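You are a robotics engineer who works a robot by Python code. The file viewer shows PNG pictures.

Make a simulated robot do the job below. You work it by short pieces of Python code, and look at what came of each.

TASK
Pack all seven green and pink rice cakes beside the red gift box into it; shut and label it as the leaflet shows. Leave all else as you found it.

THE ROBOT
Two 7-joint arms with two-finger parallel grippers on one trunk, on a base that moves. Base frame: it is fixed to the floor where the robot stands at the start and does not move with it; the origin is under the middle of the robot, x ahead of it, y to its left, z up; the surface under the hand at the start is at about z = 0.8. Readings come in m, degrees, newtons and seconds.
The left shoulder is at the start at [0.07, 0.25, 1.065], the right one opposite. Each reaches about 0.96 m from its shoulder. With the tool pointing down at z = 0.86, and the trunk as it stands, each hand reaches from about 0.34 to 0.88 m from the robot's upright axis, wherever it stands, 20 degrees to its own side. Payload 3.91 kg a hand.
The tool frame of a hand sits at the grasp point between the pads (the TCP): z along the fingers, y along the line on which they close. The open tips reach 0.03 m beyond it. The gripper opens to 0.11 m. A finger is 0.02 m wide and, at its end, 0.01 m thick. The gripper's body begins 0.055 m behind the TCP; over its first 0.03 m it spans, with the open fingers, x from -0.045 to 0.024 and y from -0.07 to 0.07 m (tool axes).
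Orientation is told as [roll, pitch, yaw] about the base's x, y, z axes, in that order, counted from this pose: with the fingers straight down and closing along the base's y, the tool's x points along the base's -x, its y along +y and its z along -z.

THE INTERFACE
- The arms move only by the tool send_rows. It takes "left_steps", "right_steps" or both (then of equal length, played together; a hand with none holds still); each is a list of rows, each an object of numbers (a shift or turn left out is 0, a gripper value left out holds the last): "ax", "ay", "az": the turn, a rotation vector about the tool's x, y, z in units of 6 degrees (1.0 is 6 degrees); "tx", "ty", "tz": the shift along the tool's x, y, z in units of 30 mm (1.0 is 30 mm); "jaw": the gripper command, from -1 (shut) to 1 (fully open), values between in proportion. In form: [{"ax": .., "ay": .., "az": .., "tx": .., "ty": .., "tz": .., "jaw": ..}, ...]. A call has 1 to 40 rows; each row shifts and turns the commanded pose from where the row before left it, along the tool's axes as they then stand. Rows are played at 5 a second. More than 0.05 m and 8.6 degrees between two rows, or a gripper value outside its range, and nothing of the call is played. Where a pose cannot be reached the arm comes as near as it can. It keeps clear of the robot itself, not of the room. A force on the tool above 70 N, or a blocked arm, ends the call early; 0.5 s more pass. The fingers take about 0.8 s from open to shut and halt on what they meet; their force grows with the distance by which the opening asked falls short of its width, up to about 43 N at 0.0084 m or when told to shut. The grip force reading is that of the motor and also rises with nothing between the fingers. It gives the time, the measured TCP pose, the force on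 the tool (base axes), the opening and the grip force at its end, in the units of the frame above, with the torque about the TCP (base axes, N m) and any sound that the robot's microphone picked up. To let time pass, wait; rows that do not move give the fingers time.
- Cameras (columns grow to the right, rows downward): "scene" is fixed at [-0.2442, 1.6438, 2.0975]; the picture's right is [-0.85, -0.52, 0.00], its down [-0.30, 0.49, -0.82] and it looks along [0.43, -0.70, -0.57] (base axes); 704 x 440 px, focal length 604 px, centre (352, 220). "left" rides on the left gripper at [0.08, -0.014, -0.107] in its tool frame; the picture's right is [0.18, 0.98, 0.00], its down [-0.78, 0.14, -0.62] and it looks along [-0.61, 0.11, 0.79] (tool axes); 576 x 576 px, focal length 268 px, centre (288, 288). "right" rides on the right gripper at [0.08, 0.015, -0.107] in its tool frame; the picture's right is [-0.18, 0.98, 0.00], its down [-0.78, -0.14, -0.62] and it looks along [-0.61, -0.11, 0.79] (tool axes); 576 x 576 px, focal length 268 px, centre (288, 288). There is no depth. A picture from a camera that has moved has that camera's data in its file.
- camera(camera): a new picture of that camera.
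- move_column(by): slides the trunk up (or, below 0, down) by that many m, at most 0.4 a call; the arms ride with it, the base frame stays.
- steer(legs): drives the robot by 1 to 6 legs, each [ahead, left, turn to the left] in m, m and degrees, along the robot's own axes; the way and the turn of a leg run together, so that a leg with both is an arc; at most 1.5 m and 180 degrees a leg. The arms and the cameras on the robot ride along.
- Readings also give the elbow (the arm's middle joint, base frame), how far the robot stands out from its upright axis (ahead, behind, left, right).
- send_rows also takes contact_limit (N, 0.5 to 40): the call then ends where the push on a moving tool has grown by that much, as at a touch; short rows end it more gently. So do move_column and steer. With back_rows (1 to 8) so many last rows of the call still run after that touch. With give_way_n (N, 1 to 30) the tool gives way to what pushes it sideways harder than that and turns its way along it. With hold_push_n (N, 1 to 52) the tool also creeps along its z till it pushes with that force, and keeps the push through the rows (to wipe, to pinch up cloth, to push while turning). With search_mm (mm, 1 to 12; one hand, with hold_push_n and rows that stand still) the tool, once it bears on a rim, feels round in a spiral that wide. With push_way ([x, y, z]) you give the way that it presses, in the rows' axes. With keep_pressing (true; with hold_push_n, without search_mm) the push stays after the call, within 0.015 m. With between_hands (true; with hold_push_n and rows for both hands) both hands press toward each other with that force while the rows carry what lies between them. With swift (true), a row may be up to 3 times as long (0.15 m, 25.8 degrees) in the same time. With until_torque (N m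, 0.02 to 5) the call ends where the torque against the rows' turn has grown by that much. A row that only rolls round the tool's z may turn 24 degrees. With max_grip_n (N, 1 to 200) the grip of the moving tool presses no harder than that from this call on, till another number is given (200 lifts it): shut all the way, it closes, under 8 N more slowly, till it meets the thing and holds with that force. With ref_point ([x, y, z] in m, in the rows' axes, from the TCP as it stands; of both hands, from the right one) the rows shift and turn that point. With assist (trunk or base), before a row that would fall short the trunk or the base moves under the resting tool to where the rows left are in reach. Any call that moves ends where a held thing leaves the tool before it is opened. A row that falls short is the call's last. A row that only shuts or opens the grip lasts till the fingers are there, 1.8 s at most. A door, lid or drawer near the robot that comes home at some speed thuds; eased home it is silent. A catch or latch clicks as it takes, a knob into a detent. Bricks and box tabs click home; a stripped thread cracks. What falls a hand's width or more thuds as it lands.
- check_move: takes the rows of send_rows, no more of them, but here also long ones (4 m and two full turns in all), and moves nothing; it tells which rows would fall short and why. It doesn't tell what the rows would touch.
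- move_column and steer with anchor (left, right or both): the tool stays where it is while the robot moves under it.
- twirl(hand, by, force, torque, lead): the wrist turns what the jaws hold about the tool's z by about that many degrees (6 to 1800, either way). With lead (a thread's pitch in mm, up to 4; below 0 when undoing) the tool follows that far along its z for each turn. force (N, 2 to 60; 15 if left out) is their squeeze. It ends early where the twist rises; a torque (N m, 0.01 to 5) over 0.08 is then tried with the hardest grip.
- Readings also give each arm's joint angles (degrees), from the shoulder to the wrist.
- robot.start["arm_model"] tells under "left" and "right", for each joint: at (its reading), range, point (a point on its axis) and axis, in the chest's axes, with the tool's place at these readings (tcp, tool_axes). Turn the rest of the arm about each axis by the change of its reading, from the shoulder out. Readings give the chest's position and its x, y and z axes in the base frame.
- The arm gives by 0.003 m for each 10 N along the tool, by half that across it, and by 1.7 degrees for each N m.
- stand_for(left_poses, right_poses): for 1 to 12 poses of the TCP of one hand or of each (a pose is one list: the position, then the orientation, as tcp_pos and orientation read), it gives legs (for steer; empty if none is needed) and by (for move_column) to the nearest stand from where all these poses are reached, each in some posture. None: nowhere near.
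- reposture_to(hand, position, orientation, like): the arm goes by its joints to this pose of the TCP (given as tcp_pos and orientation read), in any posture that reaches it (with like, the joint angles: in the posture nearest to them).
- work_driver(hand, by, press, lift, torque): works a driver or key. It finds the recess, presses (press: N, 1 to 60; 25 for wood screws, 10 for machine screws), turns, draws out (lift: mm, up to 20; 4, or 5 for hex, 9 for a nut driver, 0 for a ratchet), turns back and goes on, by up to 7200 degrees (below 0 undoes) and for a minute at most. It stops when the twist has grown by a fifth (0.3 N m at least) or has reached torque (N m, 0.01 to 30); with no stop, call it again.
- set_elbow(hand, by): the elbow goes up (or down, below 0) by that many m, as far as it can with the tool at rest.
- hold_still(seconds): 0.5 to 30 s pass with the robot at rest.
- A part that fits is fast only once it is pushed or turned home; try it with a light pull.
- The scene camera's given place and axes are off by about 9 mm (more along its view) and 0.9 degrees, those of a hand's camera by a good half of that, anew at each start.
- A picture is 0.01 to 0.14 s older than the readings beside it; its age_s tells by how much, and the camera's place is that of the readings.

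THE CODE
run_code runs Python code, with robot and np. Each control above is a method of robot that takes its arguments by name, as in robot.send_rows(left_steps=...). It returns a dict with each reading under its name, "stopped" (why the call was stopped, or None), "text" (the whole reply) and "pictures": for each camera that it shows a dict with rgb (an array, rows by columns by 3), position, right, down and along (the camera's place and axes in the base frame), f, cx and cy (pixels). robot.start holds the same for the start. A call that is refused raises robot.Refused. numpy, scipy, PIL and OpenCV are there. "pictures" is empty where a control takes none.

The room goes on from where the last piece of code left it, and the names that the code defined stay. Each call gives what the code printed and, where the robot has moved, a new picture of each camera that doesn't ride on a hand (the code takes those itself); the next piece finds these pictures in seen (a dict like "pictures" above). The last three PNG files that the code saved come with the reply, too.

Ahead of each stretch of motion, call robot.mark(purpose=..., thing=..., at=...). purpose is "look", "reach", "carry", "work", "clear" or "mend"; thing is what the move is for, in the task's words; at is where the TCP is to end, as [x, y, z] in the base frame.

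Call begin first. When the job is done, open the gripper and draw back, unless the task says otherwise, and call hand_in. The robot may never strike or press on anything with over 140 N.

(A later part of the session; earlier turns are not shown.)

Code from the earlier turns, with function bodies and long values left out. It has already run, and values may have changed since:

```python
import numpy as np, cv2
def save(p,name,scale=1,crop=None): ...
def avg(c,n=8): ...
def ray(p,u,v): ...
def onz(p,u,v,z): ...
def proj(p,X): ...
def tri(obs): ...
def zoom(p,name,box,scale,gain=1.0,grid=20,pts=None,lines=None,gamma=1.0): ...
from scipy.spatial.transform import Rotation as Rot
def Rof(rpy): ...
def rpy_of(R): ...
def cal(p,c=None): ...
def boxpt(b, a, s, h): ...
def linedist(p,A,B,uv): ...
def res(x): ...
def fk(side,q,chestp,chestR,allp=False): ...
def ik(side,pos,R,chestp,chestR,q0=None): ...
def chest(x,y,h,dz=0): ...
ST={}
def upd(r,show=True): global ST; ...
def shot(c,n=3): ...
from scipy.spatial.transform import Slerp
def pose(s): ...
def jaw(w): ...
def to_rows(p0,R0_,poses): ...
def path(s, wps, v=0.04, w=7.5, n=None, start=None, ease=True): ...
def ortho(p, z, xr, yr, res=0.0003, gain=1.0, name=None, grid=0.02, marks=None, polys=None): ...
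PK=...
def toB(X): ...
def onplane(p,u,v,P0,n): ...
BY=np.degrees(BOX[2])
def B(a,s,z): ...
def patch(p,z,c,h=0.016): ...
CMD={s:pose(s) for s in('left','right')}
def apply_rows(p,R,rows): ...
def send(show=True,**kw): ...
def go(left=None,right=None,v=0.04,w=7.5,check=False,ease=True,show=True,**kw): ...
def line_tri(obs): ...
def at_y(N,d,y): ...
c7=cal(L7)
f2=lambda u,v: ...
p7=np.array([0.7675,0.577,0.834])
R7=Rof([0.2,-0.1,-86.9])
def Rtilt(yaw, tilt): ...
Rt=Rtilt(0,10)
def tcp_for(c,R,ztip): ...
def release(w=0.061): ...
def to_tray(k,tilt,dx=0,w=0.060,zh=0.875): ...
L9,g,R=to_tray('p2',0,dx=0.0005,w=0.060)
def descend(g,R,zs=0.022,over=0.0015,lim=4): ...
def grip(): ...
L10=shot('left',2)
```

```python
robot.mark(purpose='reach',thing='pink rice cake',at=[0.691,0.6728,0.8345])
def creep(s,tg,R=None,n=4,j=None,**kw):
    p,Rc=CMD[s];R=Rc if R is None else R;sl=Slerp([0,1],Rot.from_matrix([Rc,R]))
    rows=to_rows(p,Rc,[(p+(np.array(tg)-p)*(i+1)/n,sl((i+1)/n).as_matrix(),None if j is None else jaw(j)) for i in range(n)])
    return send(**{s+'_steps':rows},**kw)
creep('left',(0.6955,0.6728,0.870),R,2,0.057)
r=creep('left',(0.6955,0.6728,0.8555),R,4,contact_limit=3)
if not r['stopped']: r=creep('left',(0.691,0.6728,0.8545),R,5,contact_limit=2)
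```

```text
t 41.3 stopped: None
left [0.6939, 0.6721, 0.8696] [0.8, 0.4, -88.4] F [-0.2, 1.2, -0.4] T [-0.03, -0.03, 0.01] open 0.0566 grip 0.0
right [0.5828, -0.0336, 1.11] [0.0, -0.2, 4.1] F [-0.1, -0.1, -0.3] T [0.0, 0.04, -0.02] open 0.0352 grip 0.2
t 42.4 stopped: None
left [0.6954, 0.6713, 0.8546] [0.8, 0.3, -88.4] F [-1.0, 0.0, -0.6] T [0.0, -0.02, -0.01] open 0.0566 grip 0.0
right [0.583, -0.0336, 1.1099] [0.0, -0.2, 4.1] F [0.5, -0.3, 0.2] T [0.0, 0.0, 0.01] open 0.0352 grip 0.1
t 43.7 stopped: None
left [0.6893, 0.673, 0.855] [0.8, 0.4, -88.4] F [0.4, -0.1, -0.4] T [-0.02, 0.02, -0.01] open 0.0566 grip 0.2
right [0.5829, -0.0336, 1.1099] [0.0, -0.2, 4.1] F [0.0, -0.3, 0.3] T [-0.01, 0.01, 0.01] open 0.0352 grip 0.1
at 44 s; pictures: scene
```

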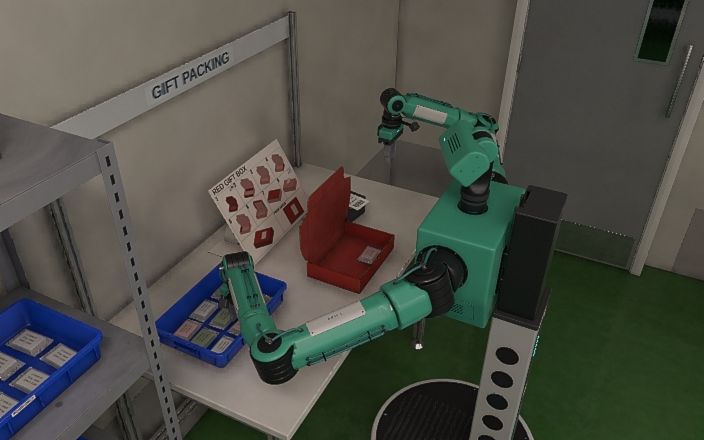

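```python
def send(show=True,**kw):
    r=upd(robot.send_rows(**kw),show)
    for s in('left','right'):
        if s+'_steps' in kw:
            rows=kw[s+'_steps']
            if r['stopped'] and "row's line" in r['stopped']:
                m=pose(s)[0];best=None;p,R=CMD[s]
                for d in rows:
                    for f in np.linspace(0,1,11):
                        pp,RR=apply_rows(p,R,[{k:v*f for k,v in d.items() if k!='jaw'}])
                        e=np.linalg.norm(pp-m)+0.1*Rot.from_matrix(RR.T@pose(s)[1]).magnitude()
                        if best is None or e<best[0]: best=(e,pp,RR)
                    p,R=apply_rows(p,R,[d])
                CMD[s]=best[1:]
            elif r['stopped']: CMD[s]=pose(s)
            else: CMD[s]=apply_rows(*CMD[s],rows)
            if np.linalg.norm(CMD[s][0]-pose(s)[0])>0.004: print('  !! off aim',s,pose(s)[0]-CMD[s][0])
    return r
CMD['left']=pose('left');CMD['right']=pose('right')
r=creep('left',(0.6897,0.6728,0.8338),R,6,contact_limit=3)
if pose('left')[0][2]<0.8365: grip()
L11=shot('left',1);zoom(L11,'l.png',(60,60,460,400),2.5,1.8,gamma=0.9)
```

```text
t 45.0 stopped: stopped in row 4 (left hand): the force on the tool changed by as much as was asked; the commanded pose now lies on the row's line, as far along as the tool got
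left [0.6903, 0.6717, 0.8463] [0.4, 0.3, -88.5] F [0.4, 0.1, -0.2] T [-0.02, -0.01, 0.01] open 0.0566 grip 0.0
right [0.5828, -0.0336, 1.1098] [0.0, -0.2, 4.1] F [-0.4, 0.2, -0.3] T [0.0, -0.02, -0.03] open 0.0352 grip 0.1
at 45 s; pictures: scene, l.png
```

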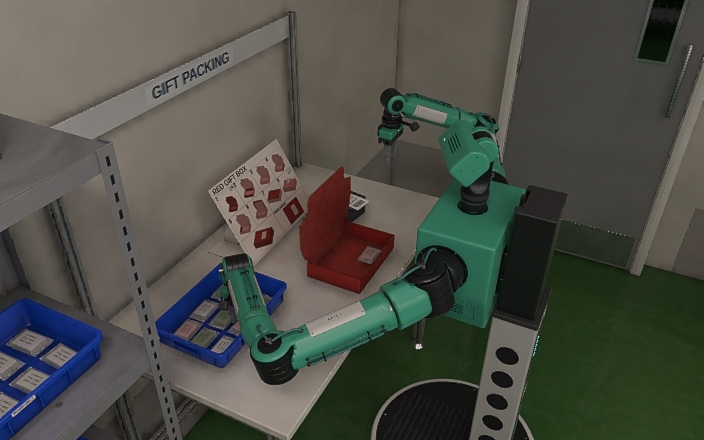

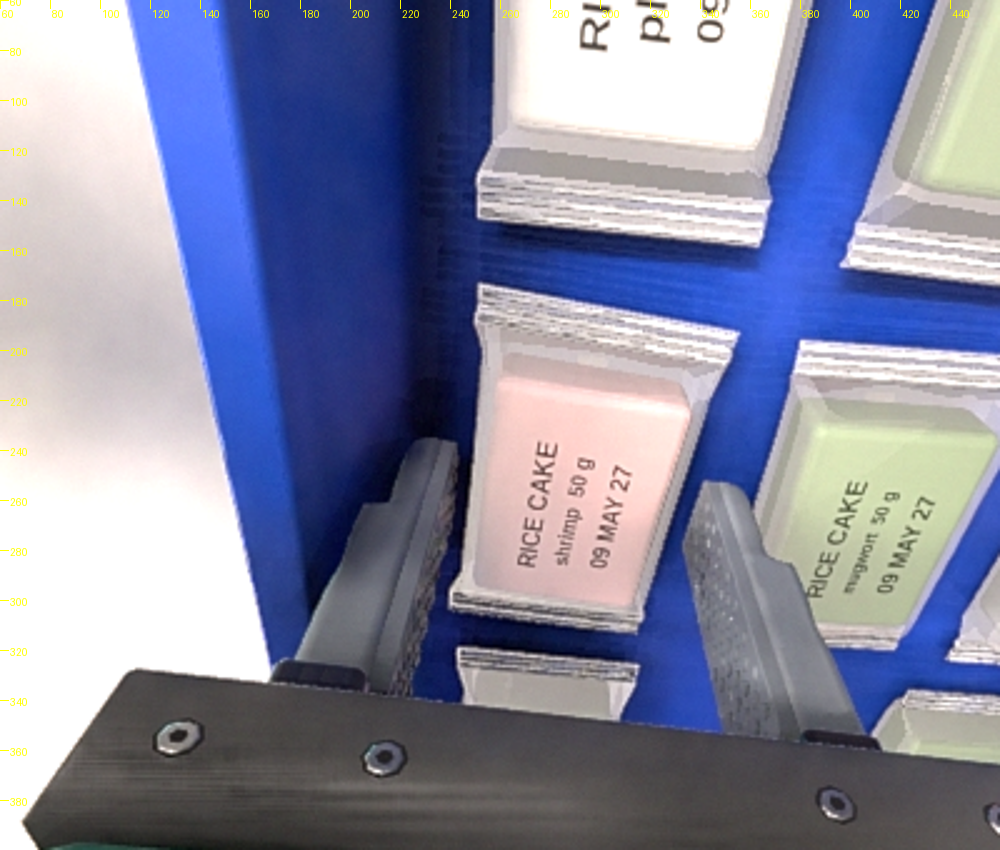

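```python
c11=cal(L11);pp,RR=pose('left')
def loc(c,u,v,z,pp,RR): return RR.T@(onz(c,u,v,z)-pp)
f=lambda u,v:(60+u/2.5,60+v/2.5)
for n,(u,v) in dict(nl=(480,284),nr=(740,331),fl=(449,610),fr=(640,632),g3nl=(800,340),g3fl=(790,643)).items():
    print(n,onz(c11,*f(u,v),0.8125),loc(c11,*f(u,v),0.8125,pp,RR))
for n,(u,v) in dict(lin=(457,441),rin=(705,483)).items():
    print(n,RR.T@(onplane(c11,*f(u,v),pp+RR@[.01,0,0],RR[:,0])-pp))
print('reference from the held pack')
f=lambda u,v:(180+u/4,160+v/4)
for n,(u,v) in dict(nl=(277,101),nr=(716,175),fl=(235,630),fr=(557,668)).items():
    print(n,loc(c7,*f(u,v),0.8125,p7,R7))
```

```text
nl [0.6606 0.7161 0.8125] [ 0.045  -0.0288  0.0338]
nr [0.7145 0.7177 0.8125] [0.0452 0.0252 0.0342]
fl [0.6627 0.6288 0.8125] [-0.0423 -0.029   0.0334]
fr [0.7168 0.6312 0.8125] [-0.0414  0.0252  0.0338]
g3nl [0.7275 0.7184 0.8125] [0.0456 0.0382 0.0343]
g3fl [0.7607 0.6355 0.8125] [-0.0382  0.0692  0.0341]
lin [ 0.01   -0.0306  0.0332]
rin [0.01   0.0282 0.0321]
reference from the held pack
nl [ 0.0428 -0.0284  0.0213]
nr [0.0432 0.0249 0.0215]
fl [-0.0441 -0.028   0.0215]
fr [-0.0439  0.0268  0.0217]
at 45 s; pictures: none, as the robot has not moved
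```

```python
p,Rc=CMD['left']
rows=to_rows(p,Rc,[(np.array(q),R,None) for q in [(0.692,0.6728,0.8463),(0.6938,0.6728,0.846),(0.6935,0.6728,0.8435),(0.6925,0.6728,0.841),(0.6923,0.6728,0.8385),(0.6923,0.6728,0.836),(0.6923,0.6728,0.8335)]])
r=send(left_steps=rows,contact_limit=5)
if pose('left')[0][2]<0.8365: grip()
L11=shot('left',1);zoom(L11,'l.png',(60,60,460,400),2.5,1.8,gamma=0.9)
```

```text
t 47.1 stopped: None
left [0.6928, 0.6723, 0.835] [-0.1, 0.0, -88.8] F [0.9, 0.8, -0.3] T [0.0, -0.02, 0.02] open 0.0564 grip 0.1
right [0.5829, -0.0336, 1.1098] [0.0, -0.2, 4.1] F [0.1, 0.3, 1.3] T [0.01, 0.0, -0.02] open 0.0352 grip 0.2
t 48.0 stopped: None
left [0.6927, 0.6734, 0.8351] [0.0, -0.4, -88.9] F [-0.1, 0.1, 0.4] T [-0.03, 0.02, -0.02] open 0.0535 grip 11.0
right [0.5829, -0.0337, 1.1098] [0.0, -0.2, 4.1] F [-0.5, 0.6, -0.2] T [0.01, 0.02, -0.02] open 0.0352 grip 0.2
at 48 s; pictures: scene, l.png
```

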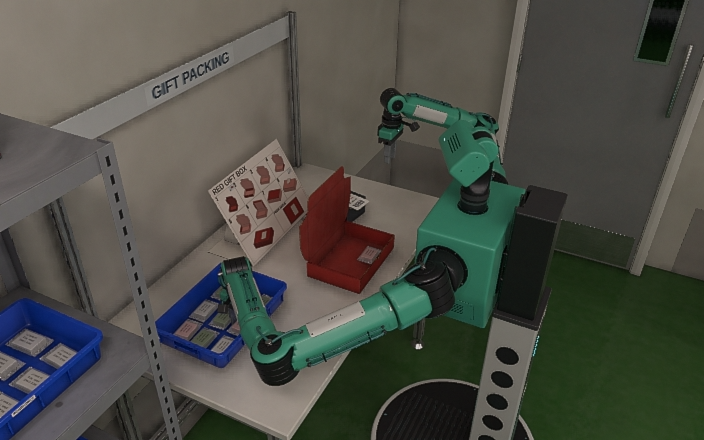

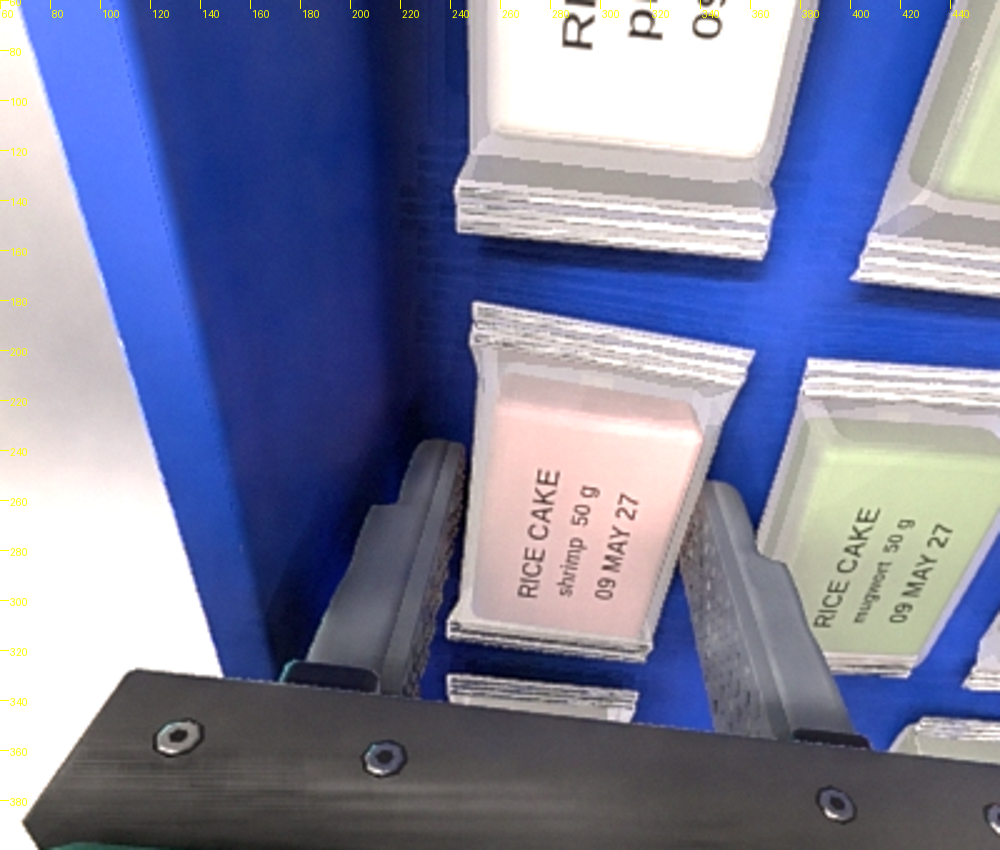

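```python
def carry(k,a,s,yaw,tilt,lift=0.0):
    R=Rtilt(yaw,tilt);p,Rn=CMD['left']
    g=tcp_for(B(a,s,0),R,0.804+lift+0.01*np.sin(np.radians(tilt)))
    robot.mark(purpose='carry',thing=('pink' if k[0]=='p' else 'green')+' rice cake',at=list(map(float,g)))
    Rm=Slerp([0,1],Rot.from_matrix([Rn,R]))
    wp=[((p[0],p[1],p[2]+0.015),None,None,0.3),((p[0],p[1],0.895),None,None,0.7),((p[0]-0.025,p[1]-0.01,0.928),None),((0.595,0.49,0.935),Rm(0.6).as_matrix())]
    if g[1]<0.26: wp.append(((min(g[0],0.57),0.34,0.925),Rm(0.95).as_matrix()))
    wp+=[((g[0]-0.008,g[1]+0.008,0.905),R),((g[0],g[1],g[2]+0.03),R,None,0.6)]
    r=go(left=wp)
    return g,R
def setdown(g,R):
    r=creep('left',g-[0,0,0.003],R,7,contact_limit=2.5)
    print('above expected',pose('left')[0][2]-g[2])
    return pose('left')[0][2]-g[2]<0.004
def letgo(k,w=0.060):
    robot.mark(purpose='clear',thing=('pink' if k[0]=='p' else 'green')+' rice cake',at=list(map(float,CMD['left'][0]+[0,0,0.08])))
    release(w)
g,R=carry('p2',0.054,0.048,BY-90,0)
if not ST['stopped'] and setdown(g,R):
    Lp=shot('left',1);save(Lp,'l.png',1.4)
    letgo('p2')
    L12,g,R=to_tray('g3',10,dx=0.0,w=0.060,zh=0.85)
```

```text
t 52.0 stopped: None
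left [0.5312, 0.2689, 0.8645] [-0.2, -0.2, -86.2] F [-0.4, 0.5, -0.5] T [-0.03, -0.02, 0.01] open 0.0535 grip 11.2
right [0.5828, -0.0338, 1.1088] [0.0, -0.2, 4.1] F [0.5, -0.1, -0.4] T [0.0, 0.0, -0.01] open 0.0352 grip 0.1
t 54.2 stopped: stopped in row 7 (left hand): the force on the tool changed by as much as was asked; the commanded pose now lies on the row's line, as far along as the tool got
left [0.5319, 0.2692, 0.8339] [-0.1, -0.2, -86.2] F [0.3, 0.8, 0.3] T [0.0, 0.0, -0.02] open 0.0535 grip 11.1
right [0.5828, -0.0339, 1.1086] [0.0, -0.2, 4.1] F [0.5, 0.8, 0.1] T [0.01, 0.01, 0.03] open 0.0352 grip 0.0
above expected -0.00010000000000010001
t 58.9 stopped: None
left [0.7593, 0.6833, 0.8791] [0.2, -10.2, -83.3] F [0.8, 0.0, 0.5] T [0.01, -0.01, 0.01] open 0.0603 grip 0.0
right [0.5837, -0.0354, 1.1097] [0.0, -0.2, 4.1] F [-0.1, -0.7, -0.3] T [0.01, 0.01, -0.02] open 0.0352 grip 0.1
at 59 s; pictures: scene, l.png, o.png
```

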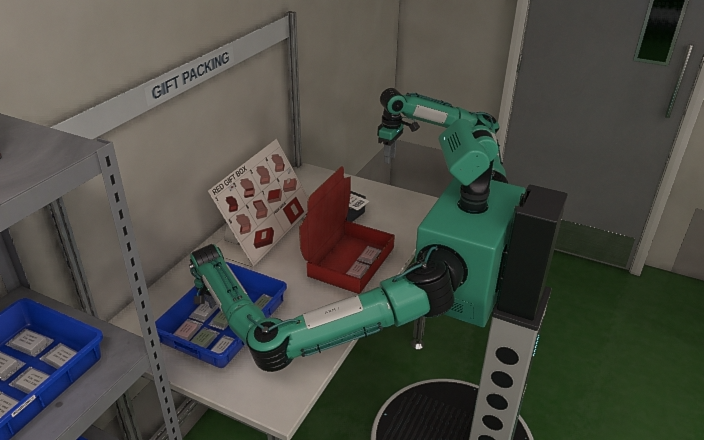

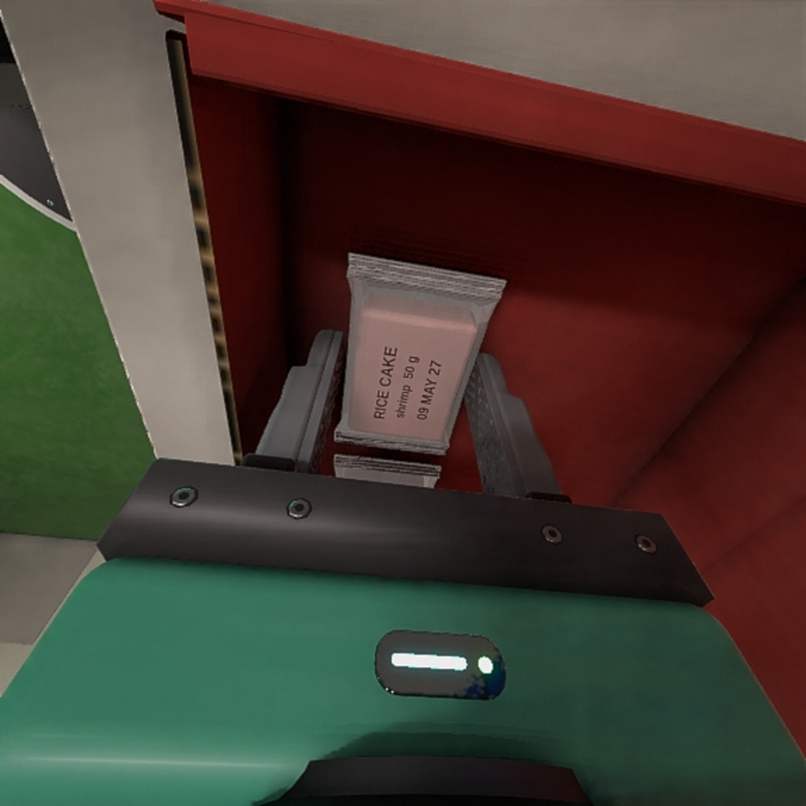

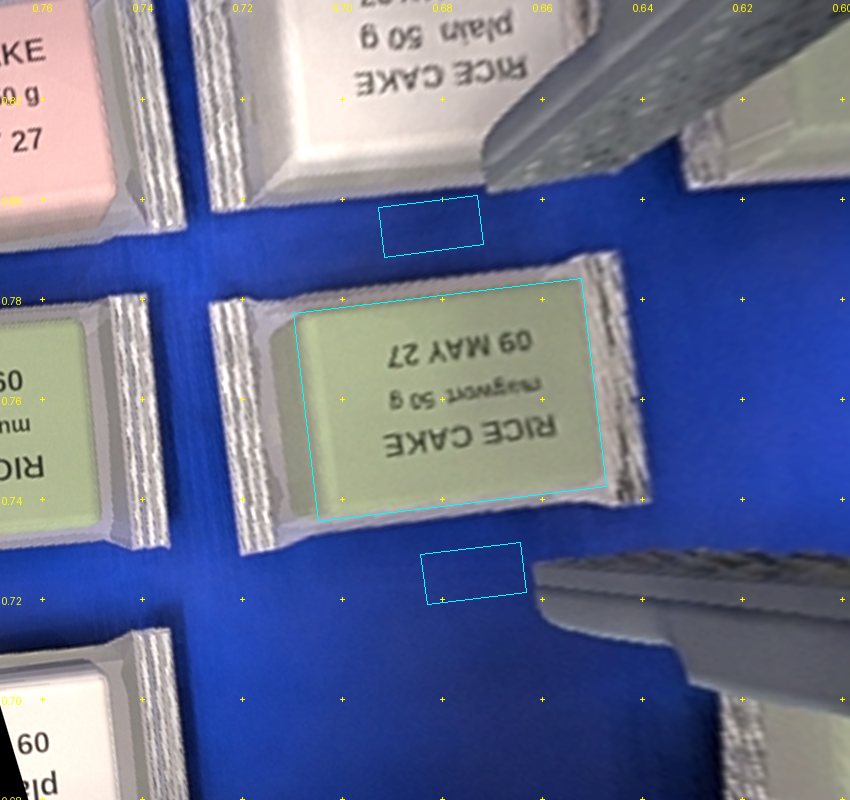

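```python
def pick(g,R,lim=3.5):
    r=creep('left',g-[0,0,0.0012],R,8,contact_limit=lim)
    dz=pose('left')[0][2]-g[2];print('above',dz)
    if dz<0.002:
        r=grip();return 0.05<r['left_opening']<0.056
    return False
if pick(g+[-0.001,-0.001,0],R):
    g,R=carry('g3',0.137,-0.069,BY,10)
    Lp=shot('left',1);save(Lp,'l.png',1.4);print(ST['left_elbow'])
```

```text
t 61.1 stopped: None
left [0.7593, 0.6826, 0.8361] [0.2, -10.2, -83.3] F [0.7, 0.4, 2.6] T [0.01, 0.07, -0.01] open 0.0602 grip 0.0
right [0.5837, -0.0354, 1.1097] [0.0, -0.2, 4.1] F [0.3, -0.7, 0.8] T [-0.01, 0.0, 0.02] open 0.0352 grip 0.0
above -0.00018071436703559485
t 62.5 stopped: None
left [0.7598, 0.6822, 0.836] [0.0, -10.1, -83.3] F [-0.4, -0.2, 2.1] T [-0.01, -0.01, 0.01] open 0.0533 grip 9.9
right [0.5836, -0.0357, 1.1096] [0.0, -0.2, 4.1] F [-0.2, 0.3, -0.8] T [0.01, -0.02, -0.02] open 0.0352 grip 0.2
t 67.6 stopped: None
left [0.6176, 0.1586, 0.8657] [-0.3, -10.1, 3.8] F [0.3, -0.4, -0.8] T [-0.01, -0.02, -0.03] open 0.0533 grip 9.5
right [0.5822, -0.0356, 1.1093] [0.0, -0.2, 4.1] F [-0.2, 0.6, 0.6] T [-0.02, 0.01, -0.02] open 0.0352 grip 0.1
[0.5366, 0.5298, 1.037]
at 68 s; pictures: scene, l.png
```

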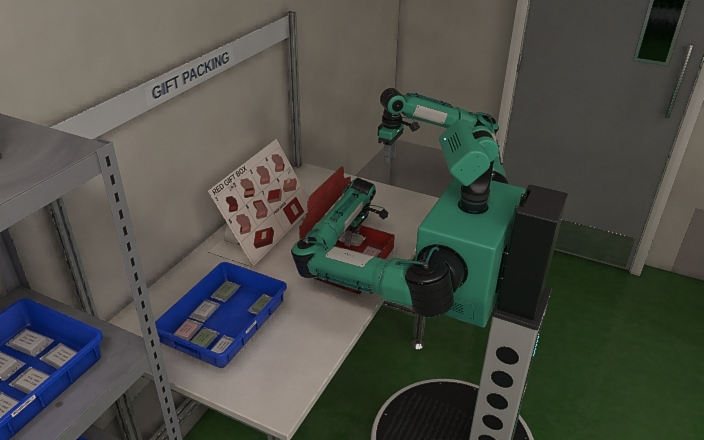

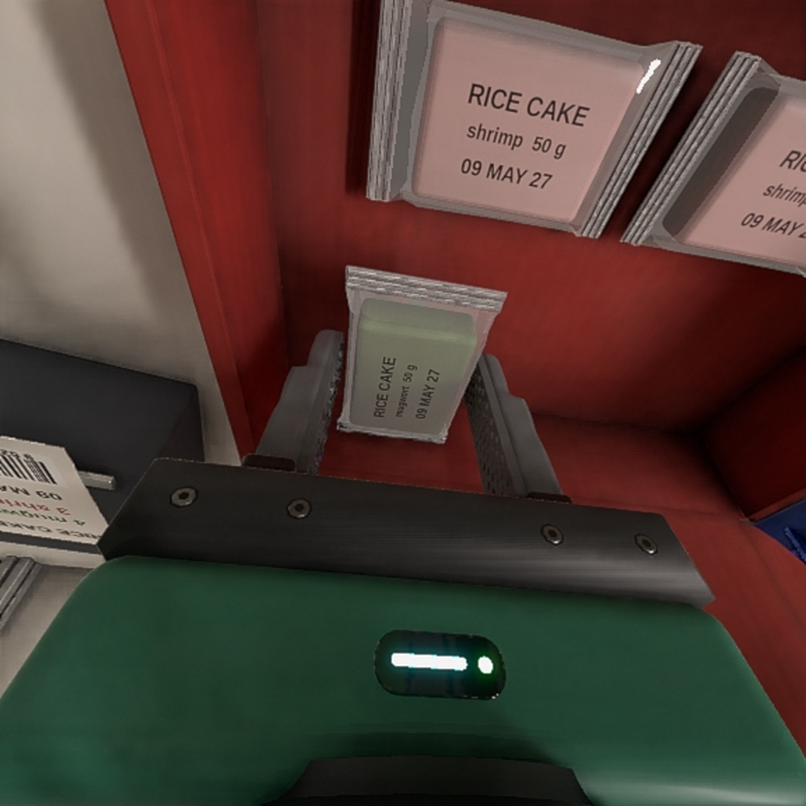

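```python
if setdown(g,R):
    letgo('g3')
    L13,g,R=to_tray('p3',10,dx=0.002,w=0.060,zh=0.85)
    save(L13,'l.png',1.6)
```

```text
t 69.8 stopped: stopped in row 7 (left hand): the force on the tool changed by as much as was asked; the commanded pose now lies on the row's line, as far along as the tool got
left [0.6178, 0.1586, 0.8334] [-0.2, -10.1, 3.8] F [-1.1, 0.5, 1.2] T [-0.01, 0.0, 0.0] open 0.0533 grip 9.8
right [0.5823, -0.0357, 1.1092] [0.0, -0.2, 4.1] F [0.2, -0.4, 0.0] T [0.0, 0.0, -0.01] open 0.0352 grip 0.0
above expected -0.0018807143670355186
t 75.7 stopped: None
left [0.8197, 0.7807, 0.8807] [-0.1, -10.2, -82.0] F [0.9, 0.0, -1.3] T [-0.02, 0.0, 0.04] open 0.0598 grip 0.0
right [0.5831, -0.0336, 1.1097] [0.0, -0.2, 4.1] F [-0.6, -0.5, -0.5] T [0.0, 0.03, -0.03] open 0.0352 grip 0.0
at 76 s; pictures: scene, o.png, l.png
```

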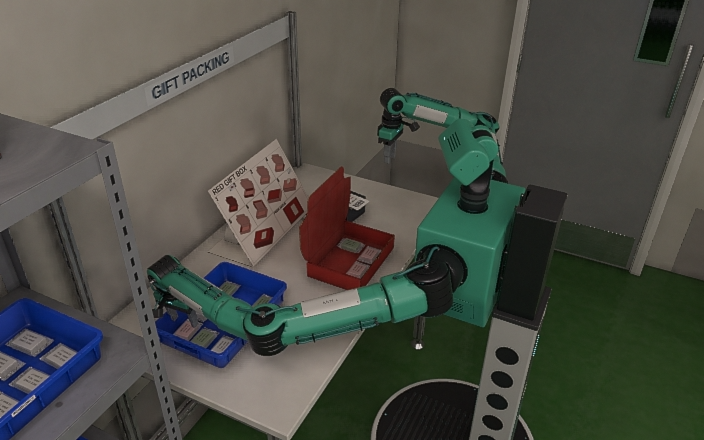

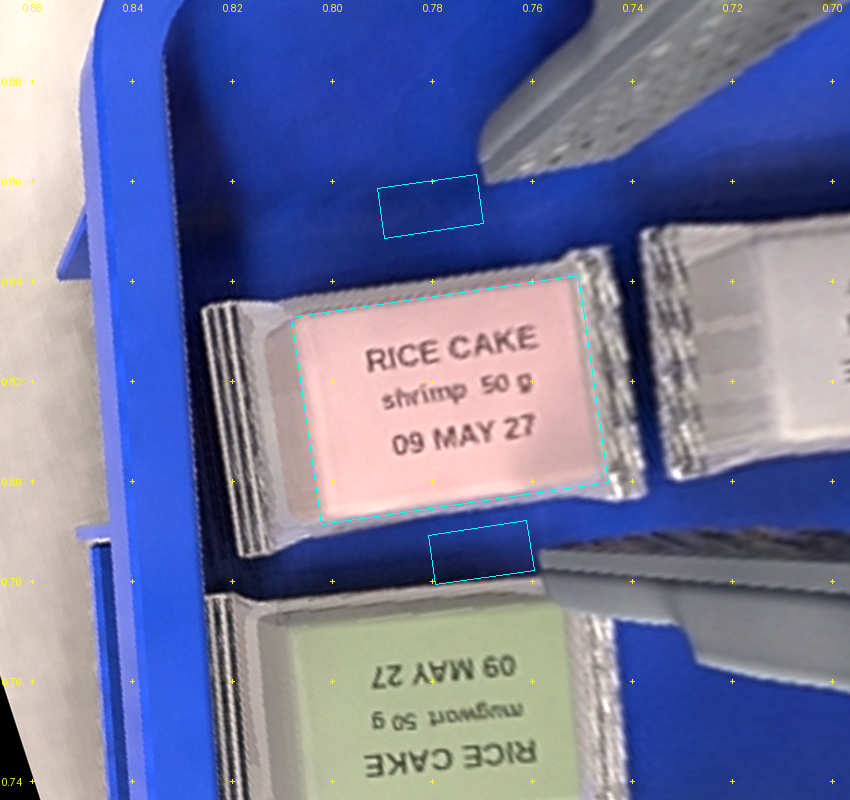

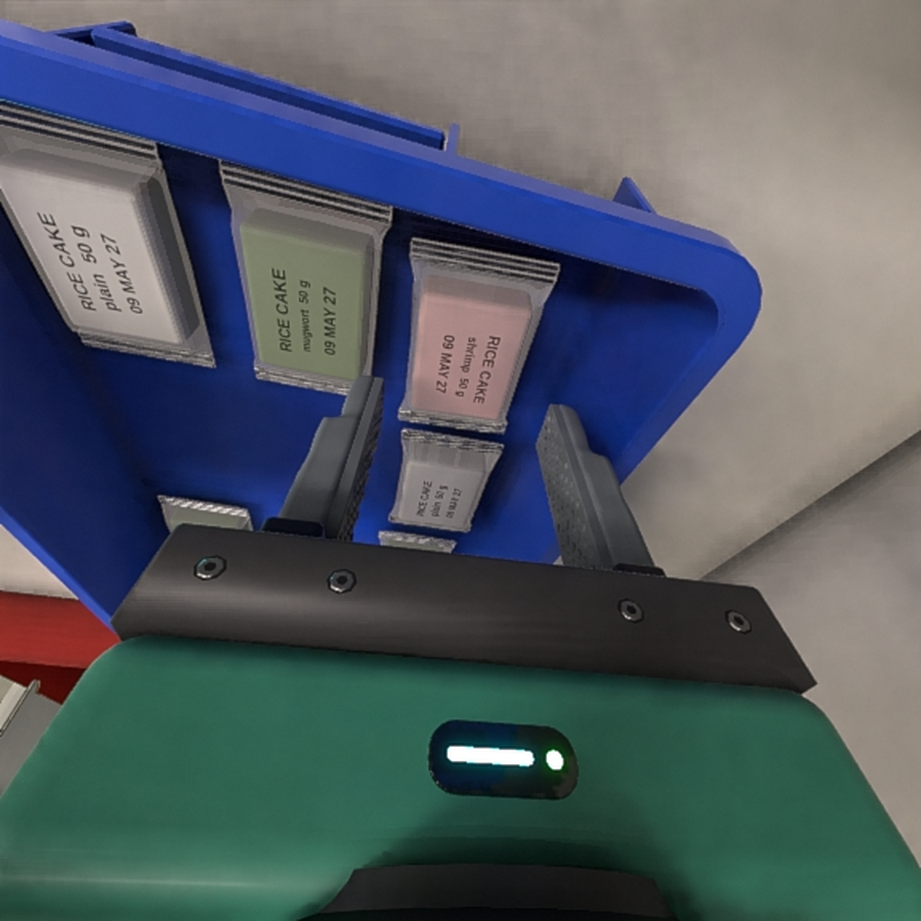

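```python
def pickpath(g,R,pts,w=None,lim=4):
    # pts: (dx along closing line, height above grasp)
    p,Rc=CMD['left'];ey=R[:,1]*np.sign(R[0,1])
    rows=to_rows(p,Rc,[(g+ey*d+[0,0,h],R,None if w is None else jaw(w)) for d,h in pts])
    r=send(left_steps=rows,contact_limit=lim)
    dz=pose('left')[0][2]-g[2];print('above',dz)
    if dz<0.002:
        r=grip();return 0.05<r['left_opening']<0.056
    return False
if pickpath(g,R,[(0.0005,.036),(0.0005,.028),(0.0005,.02),(0.0005,.015),(0.001,.012),(0.0025,.0105),(0.002,.007),(0.0015,.003),(0.0015,-.001)],w=0.0565):
    g,R=carry('p3',0.137,0.0,BY,10)
    Lp=shot('left',1);save(Lp,'l.png',1.4);print(ST['left_elbow'])
```

```text
t 78.5 stopped: None
left [0.8216, 0.7811, 0.8352] [-0.1, -10.2, -82.0] F [-0.2, 0.1, 0.6] T [0.04, 0.01, 0.03] open 0.0567 grip 0.1
right [0.5831, -0.0336, 1.1097] [0.0, -0.2, 4.1] F [0.3, 0.4, 0.3] T [0.0, -0.02, 0.01] open 0.0352 grip 0.1
above -0.0010807143670354957
t 79.4 stopped: None
left [0.8213, 0.7813, 0.8353] [-0.2, -10.2, -82.0] F [0.8, -0.3, -0.2] T [0.02, -0.05, 0.01] open 0.0534 grip 11.2
right [0.5831, -0.0336, 1.1096] [0.0, -0.2, 4.1] F [0.5, -0.6, 0.5] T [0.0, -0.04, -0.02] open 0.0352 grip 0.0
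t 84.5 stopped: None
left [0.6107, 0.2278, 0.865] [-0.3, -10.1, 3.9] F [-0.2, -0.5, -0.4] T [0.03, 0.0, -0.04] open 0.0534 grip 11.3
right [0.5825, -0.0358, 1.1103] [0.0, -0.2, 4.1] F [-0.1, -0.8, 0.6] T [0.01, 0.04, 0.03] open 0.0352 grip 0.0
[0.5352, 0.5954, 1.0354]
at 84 s; pictures: scene, l.png
```

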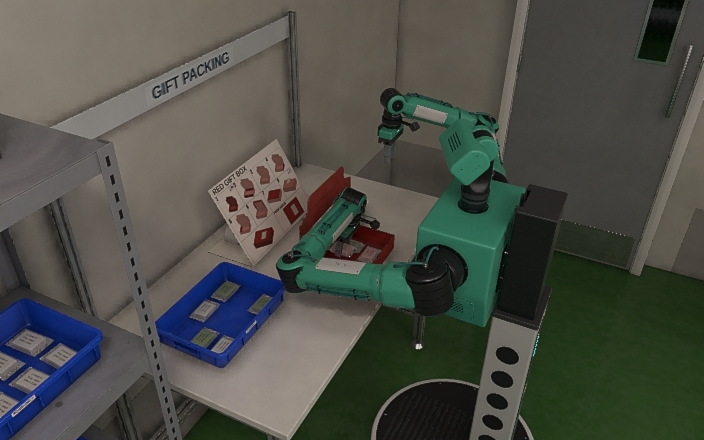

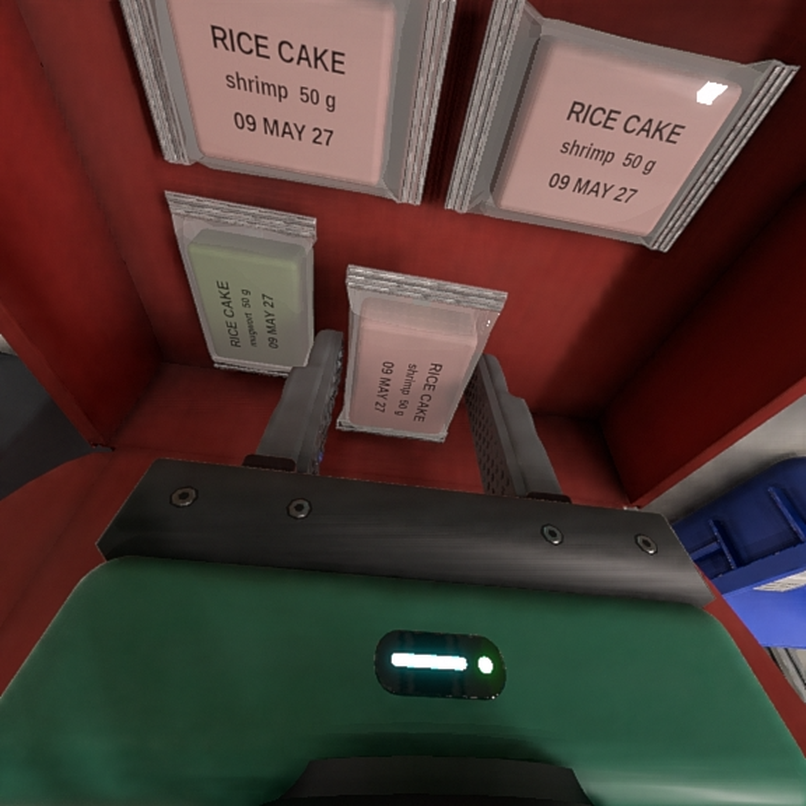

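```python
if setdown(g,R):
    letgo('p3',0.059)
    L14,g,R=to_tray('g4',10,dx=0.002,w=0.0625,zh=0.85)
```

```text
t 86.7 stopped: stopped in row 7 (left hand): the force on the tool changed by as much as was asked; the commanded pose now lies on the row's line, as far along as the tool got
left [0.6117, 0.2264, 0.8345] [-0.3, -10.1, 3.9] F [0.2, -0.1, -0.1] T [0.01, 0.02, 0.0] open 0.0534 grip 10.8
right [0.5826, -0.0358, 1.1102] [0.0, -0.2, 4.1] F [-0.4, -0.6, 0.5] T [0.0, 0.0, -0.02] open 0.0352 grip 0.0
above expected -0.0007807143670355288
t 92.0 stopped: None
left [0.7563, 0.7836, 0.8796] [0.2, -10.0, -85.0] F [-0.8, 0.0, 1.1] T [0.03, 0.0, 0.02] open 0.0624 grip 0.0
right [0.5823, -0.034, 1.1094] [0.0, -0.2, 4.1] F [-0.2, -0.6, 0.0] T [0.03, -0.02, 0.0] open 0.0352 grip 0.1
at 92 s; pictures: scene, o.png
```

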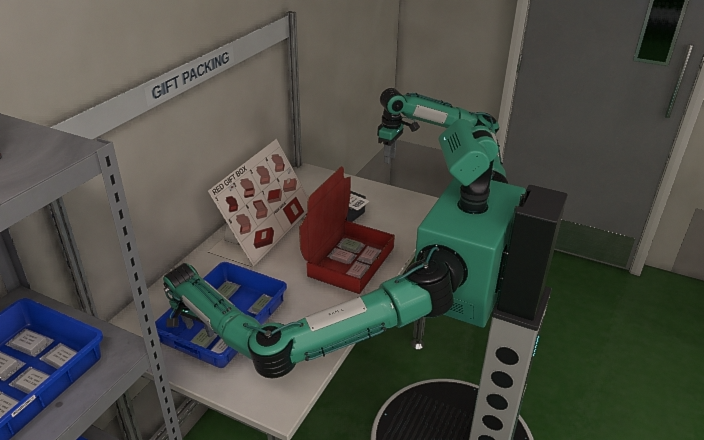

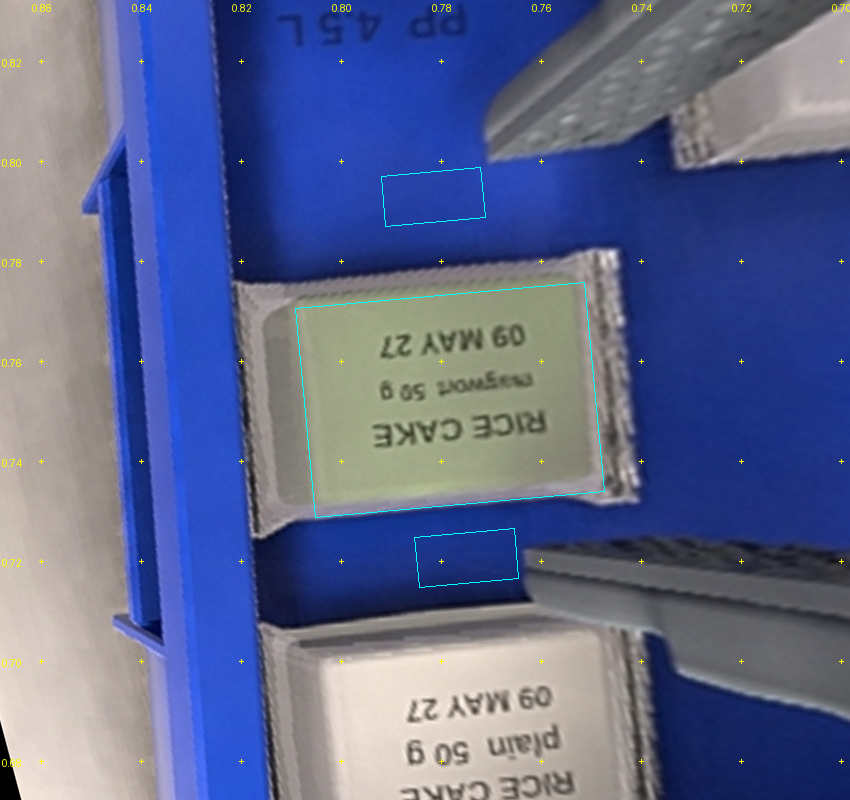

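```python
if pick(g+[-0.002,-0.001,0],R):
    g,R=carry('g4',0.137,0.069,BY,10)
    Lp=shot('left',1);save(Lp,'l.png',1.4)
    if not ST['stopped'] and setdown(g,R):
        letgo('g4',0.059)
        L15,g,R=to_tray('g1',10,dx=-0.004,w=0.0625,zh=0.85)
```

```text
t 94.1 stopped: None
left [0.7536, 0.7826, 0.8353] [0.2, -10.0, -85.0] F [1.3, 0.1, 1.6] T [-0.03, 0.03, 0.02] open 0.0624 grip 0.0
right [0.5824, -0.034, 1.1093] [0.0, -0.2, 4.1] F [0.2, 0.2, 0.4] T [-0.02, 0.01, -0.03] open 0.0352 grip 0.0
above -0.0009807143670355067
t 95.7 stopped: None
left [0.7537, 0.7829, 0.8352] [0.0, -10.1, -84.9] F [1.4, -0.7, 2.6] T [0.0, -0.02, -0.01] open 0.0534 grip 11.5
right [0.5823, -0.0342, 1.1092] [0.0, -0.2, 4.1] F [0.1, 0.0, 0.3] T [0.0, -0.03, -0.03] open 0.0352 grip 0.1
t 100.1 stopped: None
left [0.6074, 0.2963, 0.8668] [0.0, -10.0, 3.5] F [0.6, -1.0, -0.6] T [0.01, 0.02, 0.02] open 0.0534 grip 12.0
right [0.5825, -0.0351, 1.109] [0.0, -0.2, 4.1] F [0.4, -0.8, -0.4] T [0.02, 0.01, -0.02] open 0.0352 grip 0.1
t 102.3 stopped: stopped in row 7 (left hand): the force on the tool changed by as much as was asked; the commanded pose now lies on the row's line, as far along as the tool got
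left [0.6077, 0.2957, 0.8346] [0.0, -10.0, 3.5] F [-0.1, 0.3, -0.1] T [0.01, 0.02, -0.04] open 0.0534 grip 10.8
right [0.5826, -0.0351, 1.1089] [0.0, -0.2, 4.1] F [0.5, -0.9, -0.3] T [-0.01, 0.0, -0.02] open 0.0352 grip 0.1
above expected -0.0006807143670355398
t 107.5 stopped: None
left [0.834, 0.5855, 0.8793] [-0.1, -9.9, -86.0] F [-0.3, 0.2, 0.1] T [0.0, 0.02, 0.03] open 0.0625 grip 0.0
right [0.5824, -0.0348, 1.1091] [0.0, -0.2, 4.1] F [-0.6, -0.4, 0.5] T [0.0, 0.01, 0.01] open 0.0352 grip 0.1
at 107 s; pictures: scene, l.png, o.png
```

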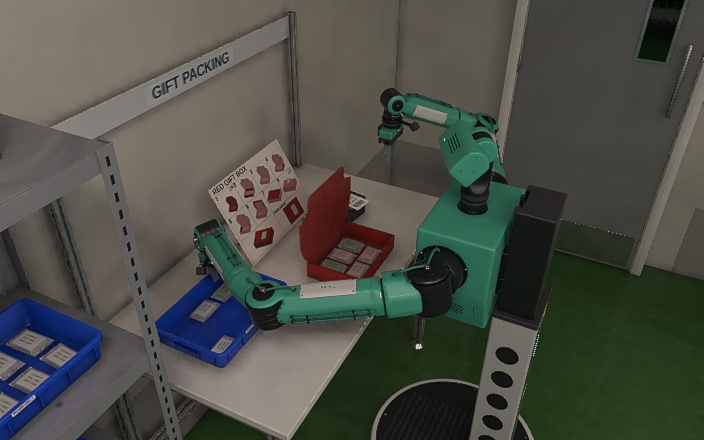

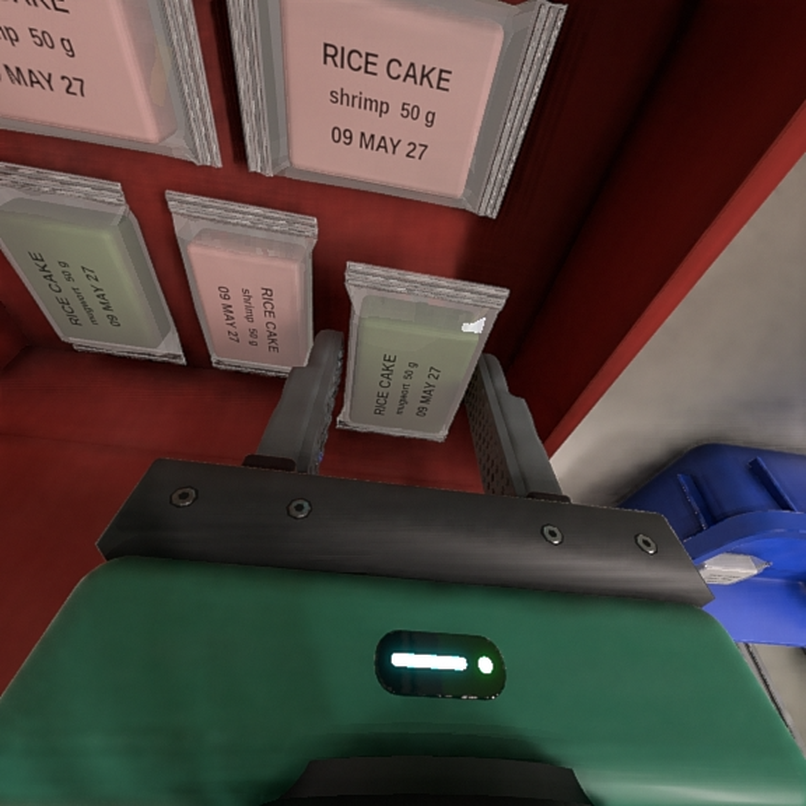

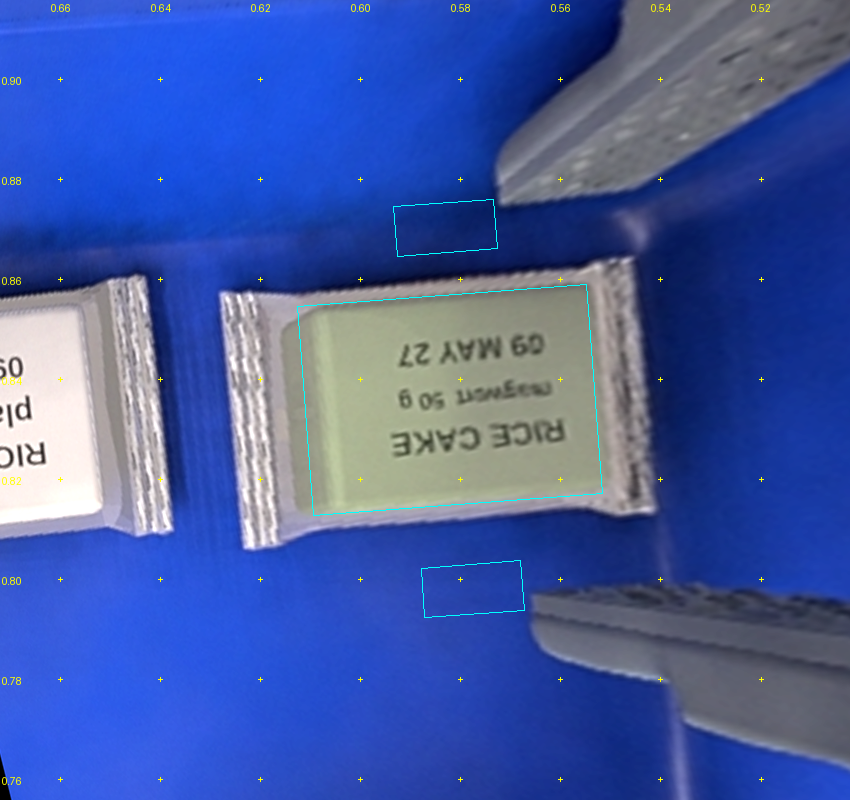

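```python
if pickpath(g+[0,-0.001,0],R,[(-0.004,.041),(-0.004,.034),(-0.004,.027),(-0.001,.022),(0.0005,.018),(0.0005,.0125),(-0.002,.011),(-0.004,.0105),(-0.0035,.007),(-0.003,.003),(-0.003,-.001)]):
    g,R=carry('g1',0.137,-0.0345,BY,10,lift=0.018)
    Lp=shot('left',1);save(Lp,'l.png',1.4)
```

```text
t 110.2 stopped: None
left [0.8298, 0.5843, 0.836] [-0.1, -9.9, -86.0] F [-0.5, 0.2, -0.2] T [-0.01, -0.05, -0.01] open 0.0625 grip 0.0
right [0.5825, -0.0349, 1.109] [0.0, -0.2, 4.1] F [-0.6, 0.2, -0.3] T [0.03, -0.02, -0.02] open 0.0352 grip 0.0
above -0.00028071436703558383
t 111.5 stopped: None
left [0.8297, 0.5848, 0.836] [0.0, -10.0, -86.0] F [0.6, -0.9, 3.7] T [0.02, -0.07, 0.01] open 0.0537 grip 11.1
right [0.5825, -0.035, 1.109] [0.0, -0.2, 4.1] F [0.9, 0.5, 0.1] T [0.02, -0.03, -0.02] open 0.0352 grip 0.0
t 116.4 stopped: None
left [0.6123, 0.1927, 0.8826] [-0.1, -9.9, 3.5] F [-0.1, 0.1, -0.8] T [0.01, 0.05, -0.03] open 0.0537 grip 10.7
right [0.5825, -0.0351, 1.109] [0.0, -0.2, 4.1] F [-0.3, 1.2, 0.1] T [0.0, -0.03, -0.01] open 0.0352 grip 0.2
at 116 s; pictures: scene, l.png
```

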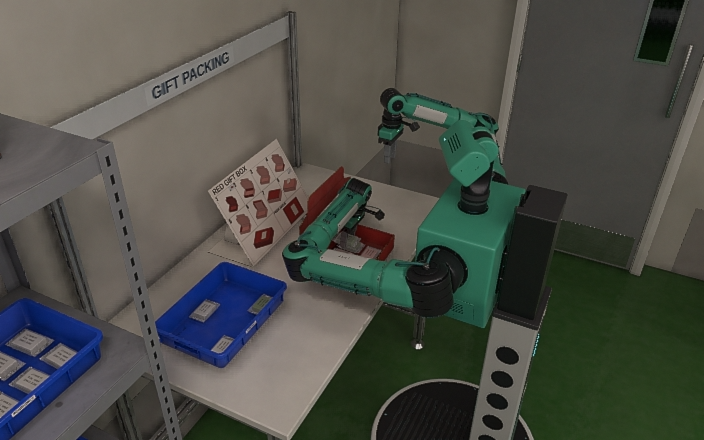

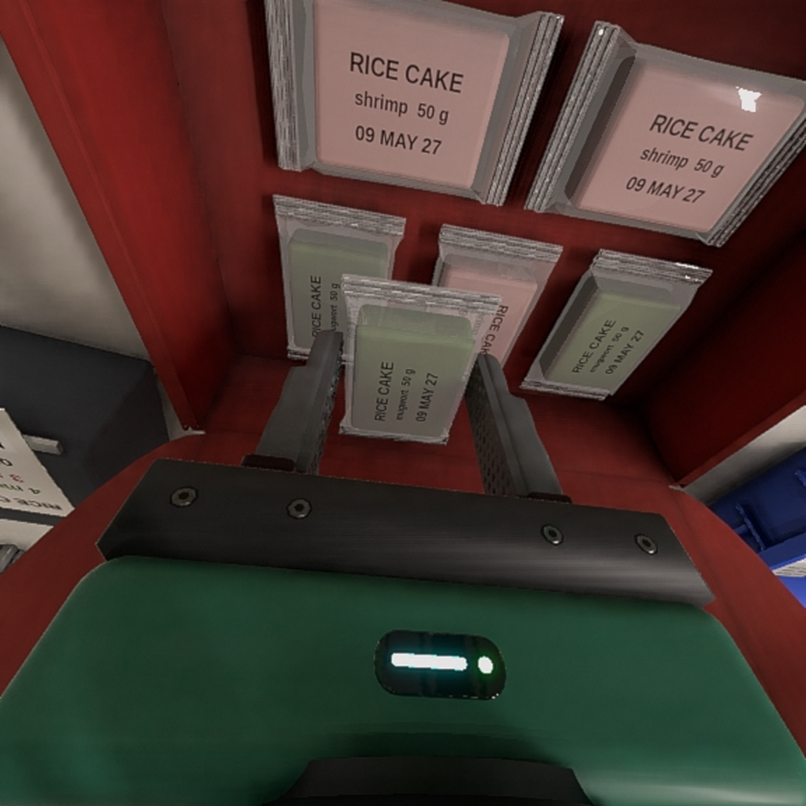

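```python
def release(w=0.061): 
    return send(False,left_steps=[dict(jaw=jaw(w))])
if setdown(g,R):
    letgo('g1',0.058)
    L16,g,R=to_tray('g2',10,dx=0.004,w=0.0625,zh=0.855)
```

```text
t 118.5 stopped: stopped in row 7 (left hand): the force on the tool changed by as much as was asked; the commanded pose now lies on the row's line, as far along as the tool got
left [0.6144, 0.1924, 0.8541] [-0.1, -10.0, 4.0] F [-1.1, -0.7, 0.4] T [-0.02, -0.01, 0.02] open 0.0537 grip 10.2
right [0.5825, -0.0351, 1.1089] [0.0, -0.2, 4.1] F [0.8, 0.2, -0.6] T [0.04, 0.0, -0.05] open 0.0352 grip 0.0
above expected 0.000819285632964406
t 123.0 stopped: None
left [0.7007, 0.5787, 0.8851] [-0.1, -10.1, -87.6] F [-1.0, -0.2, 0.1] T [-0.03, 0.01, 0.02] open 0.0627 grip 0.0
right [0.5825, -0.0346, 1.1092] [0.0, -0.2, 4.1] F [0.1, -0.3, 0.9] T [0.01, -0.01, 0.0] open 0.0352 grip 0.1
at 123 s; pictures: scene, o.png
```

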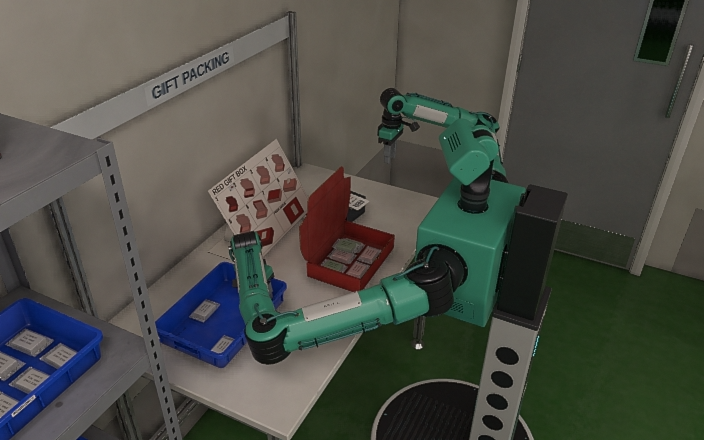

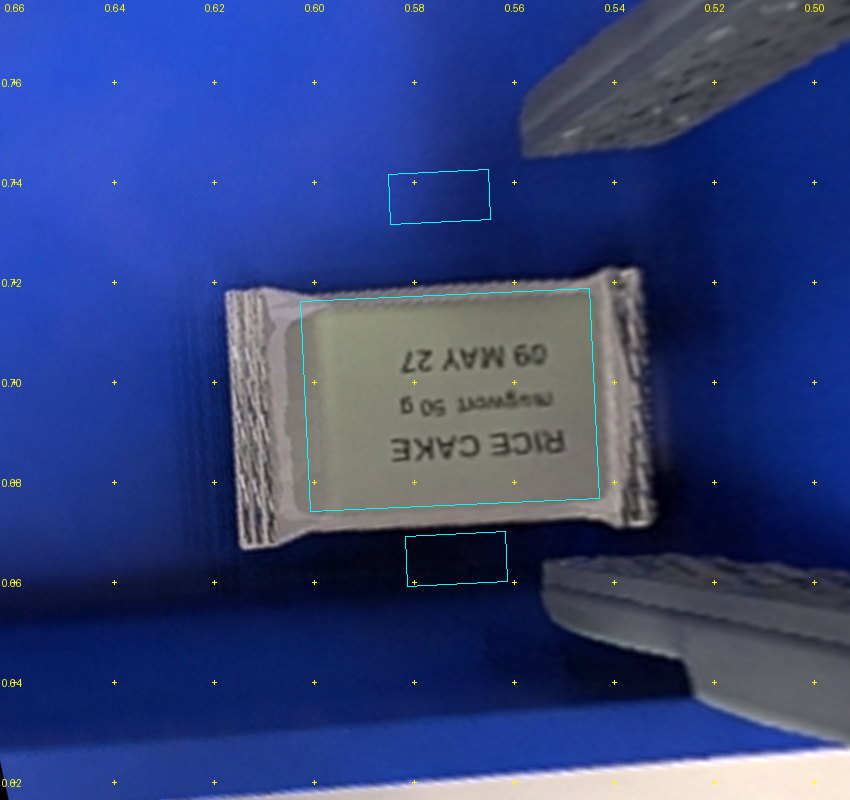

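```python
if pickpath(g+[0,-0.002,0],R,[(0.004,.043),(0.004,.035),(0.004,.027),(0.001,.022),(-0.0008,.018),(-0.0008,.0128),(0.002,.0115),(0.0042,.011),(0.0035,.007),(0.003,.003),(0.003,-.0008)]):
    g,R=carry('g2',0.137,0.0345,BY,10,lift=0.019)
    Lp=shot('left',1);save(Lp,'l.png',1.4)
```

```text
t 125.9 stopped: stopped in row 10 (left hand): the force on the tool changed by as much as was asked; the commanded pose now lies on the row's line, as far along as the tool got
left [0.7041, 0.5763, 0.8466] [-0.1, -10.1, -87.5] F [0.6, 0.1, -0.5] T [-0.03, 0.01, -0.03] open 0.0627 grip 0.0
right [0.5827, -0.0352, 1.1083] [0.0, -0.2, 4.1] F [-0.2, 1.1, 1.0] T [0.02, 0.03, -0.04] open 0.0352 grip 0.0
above 0.01031928563296447
at 126 s; pictures: scene
```

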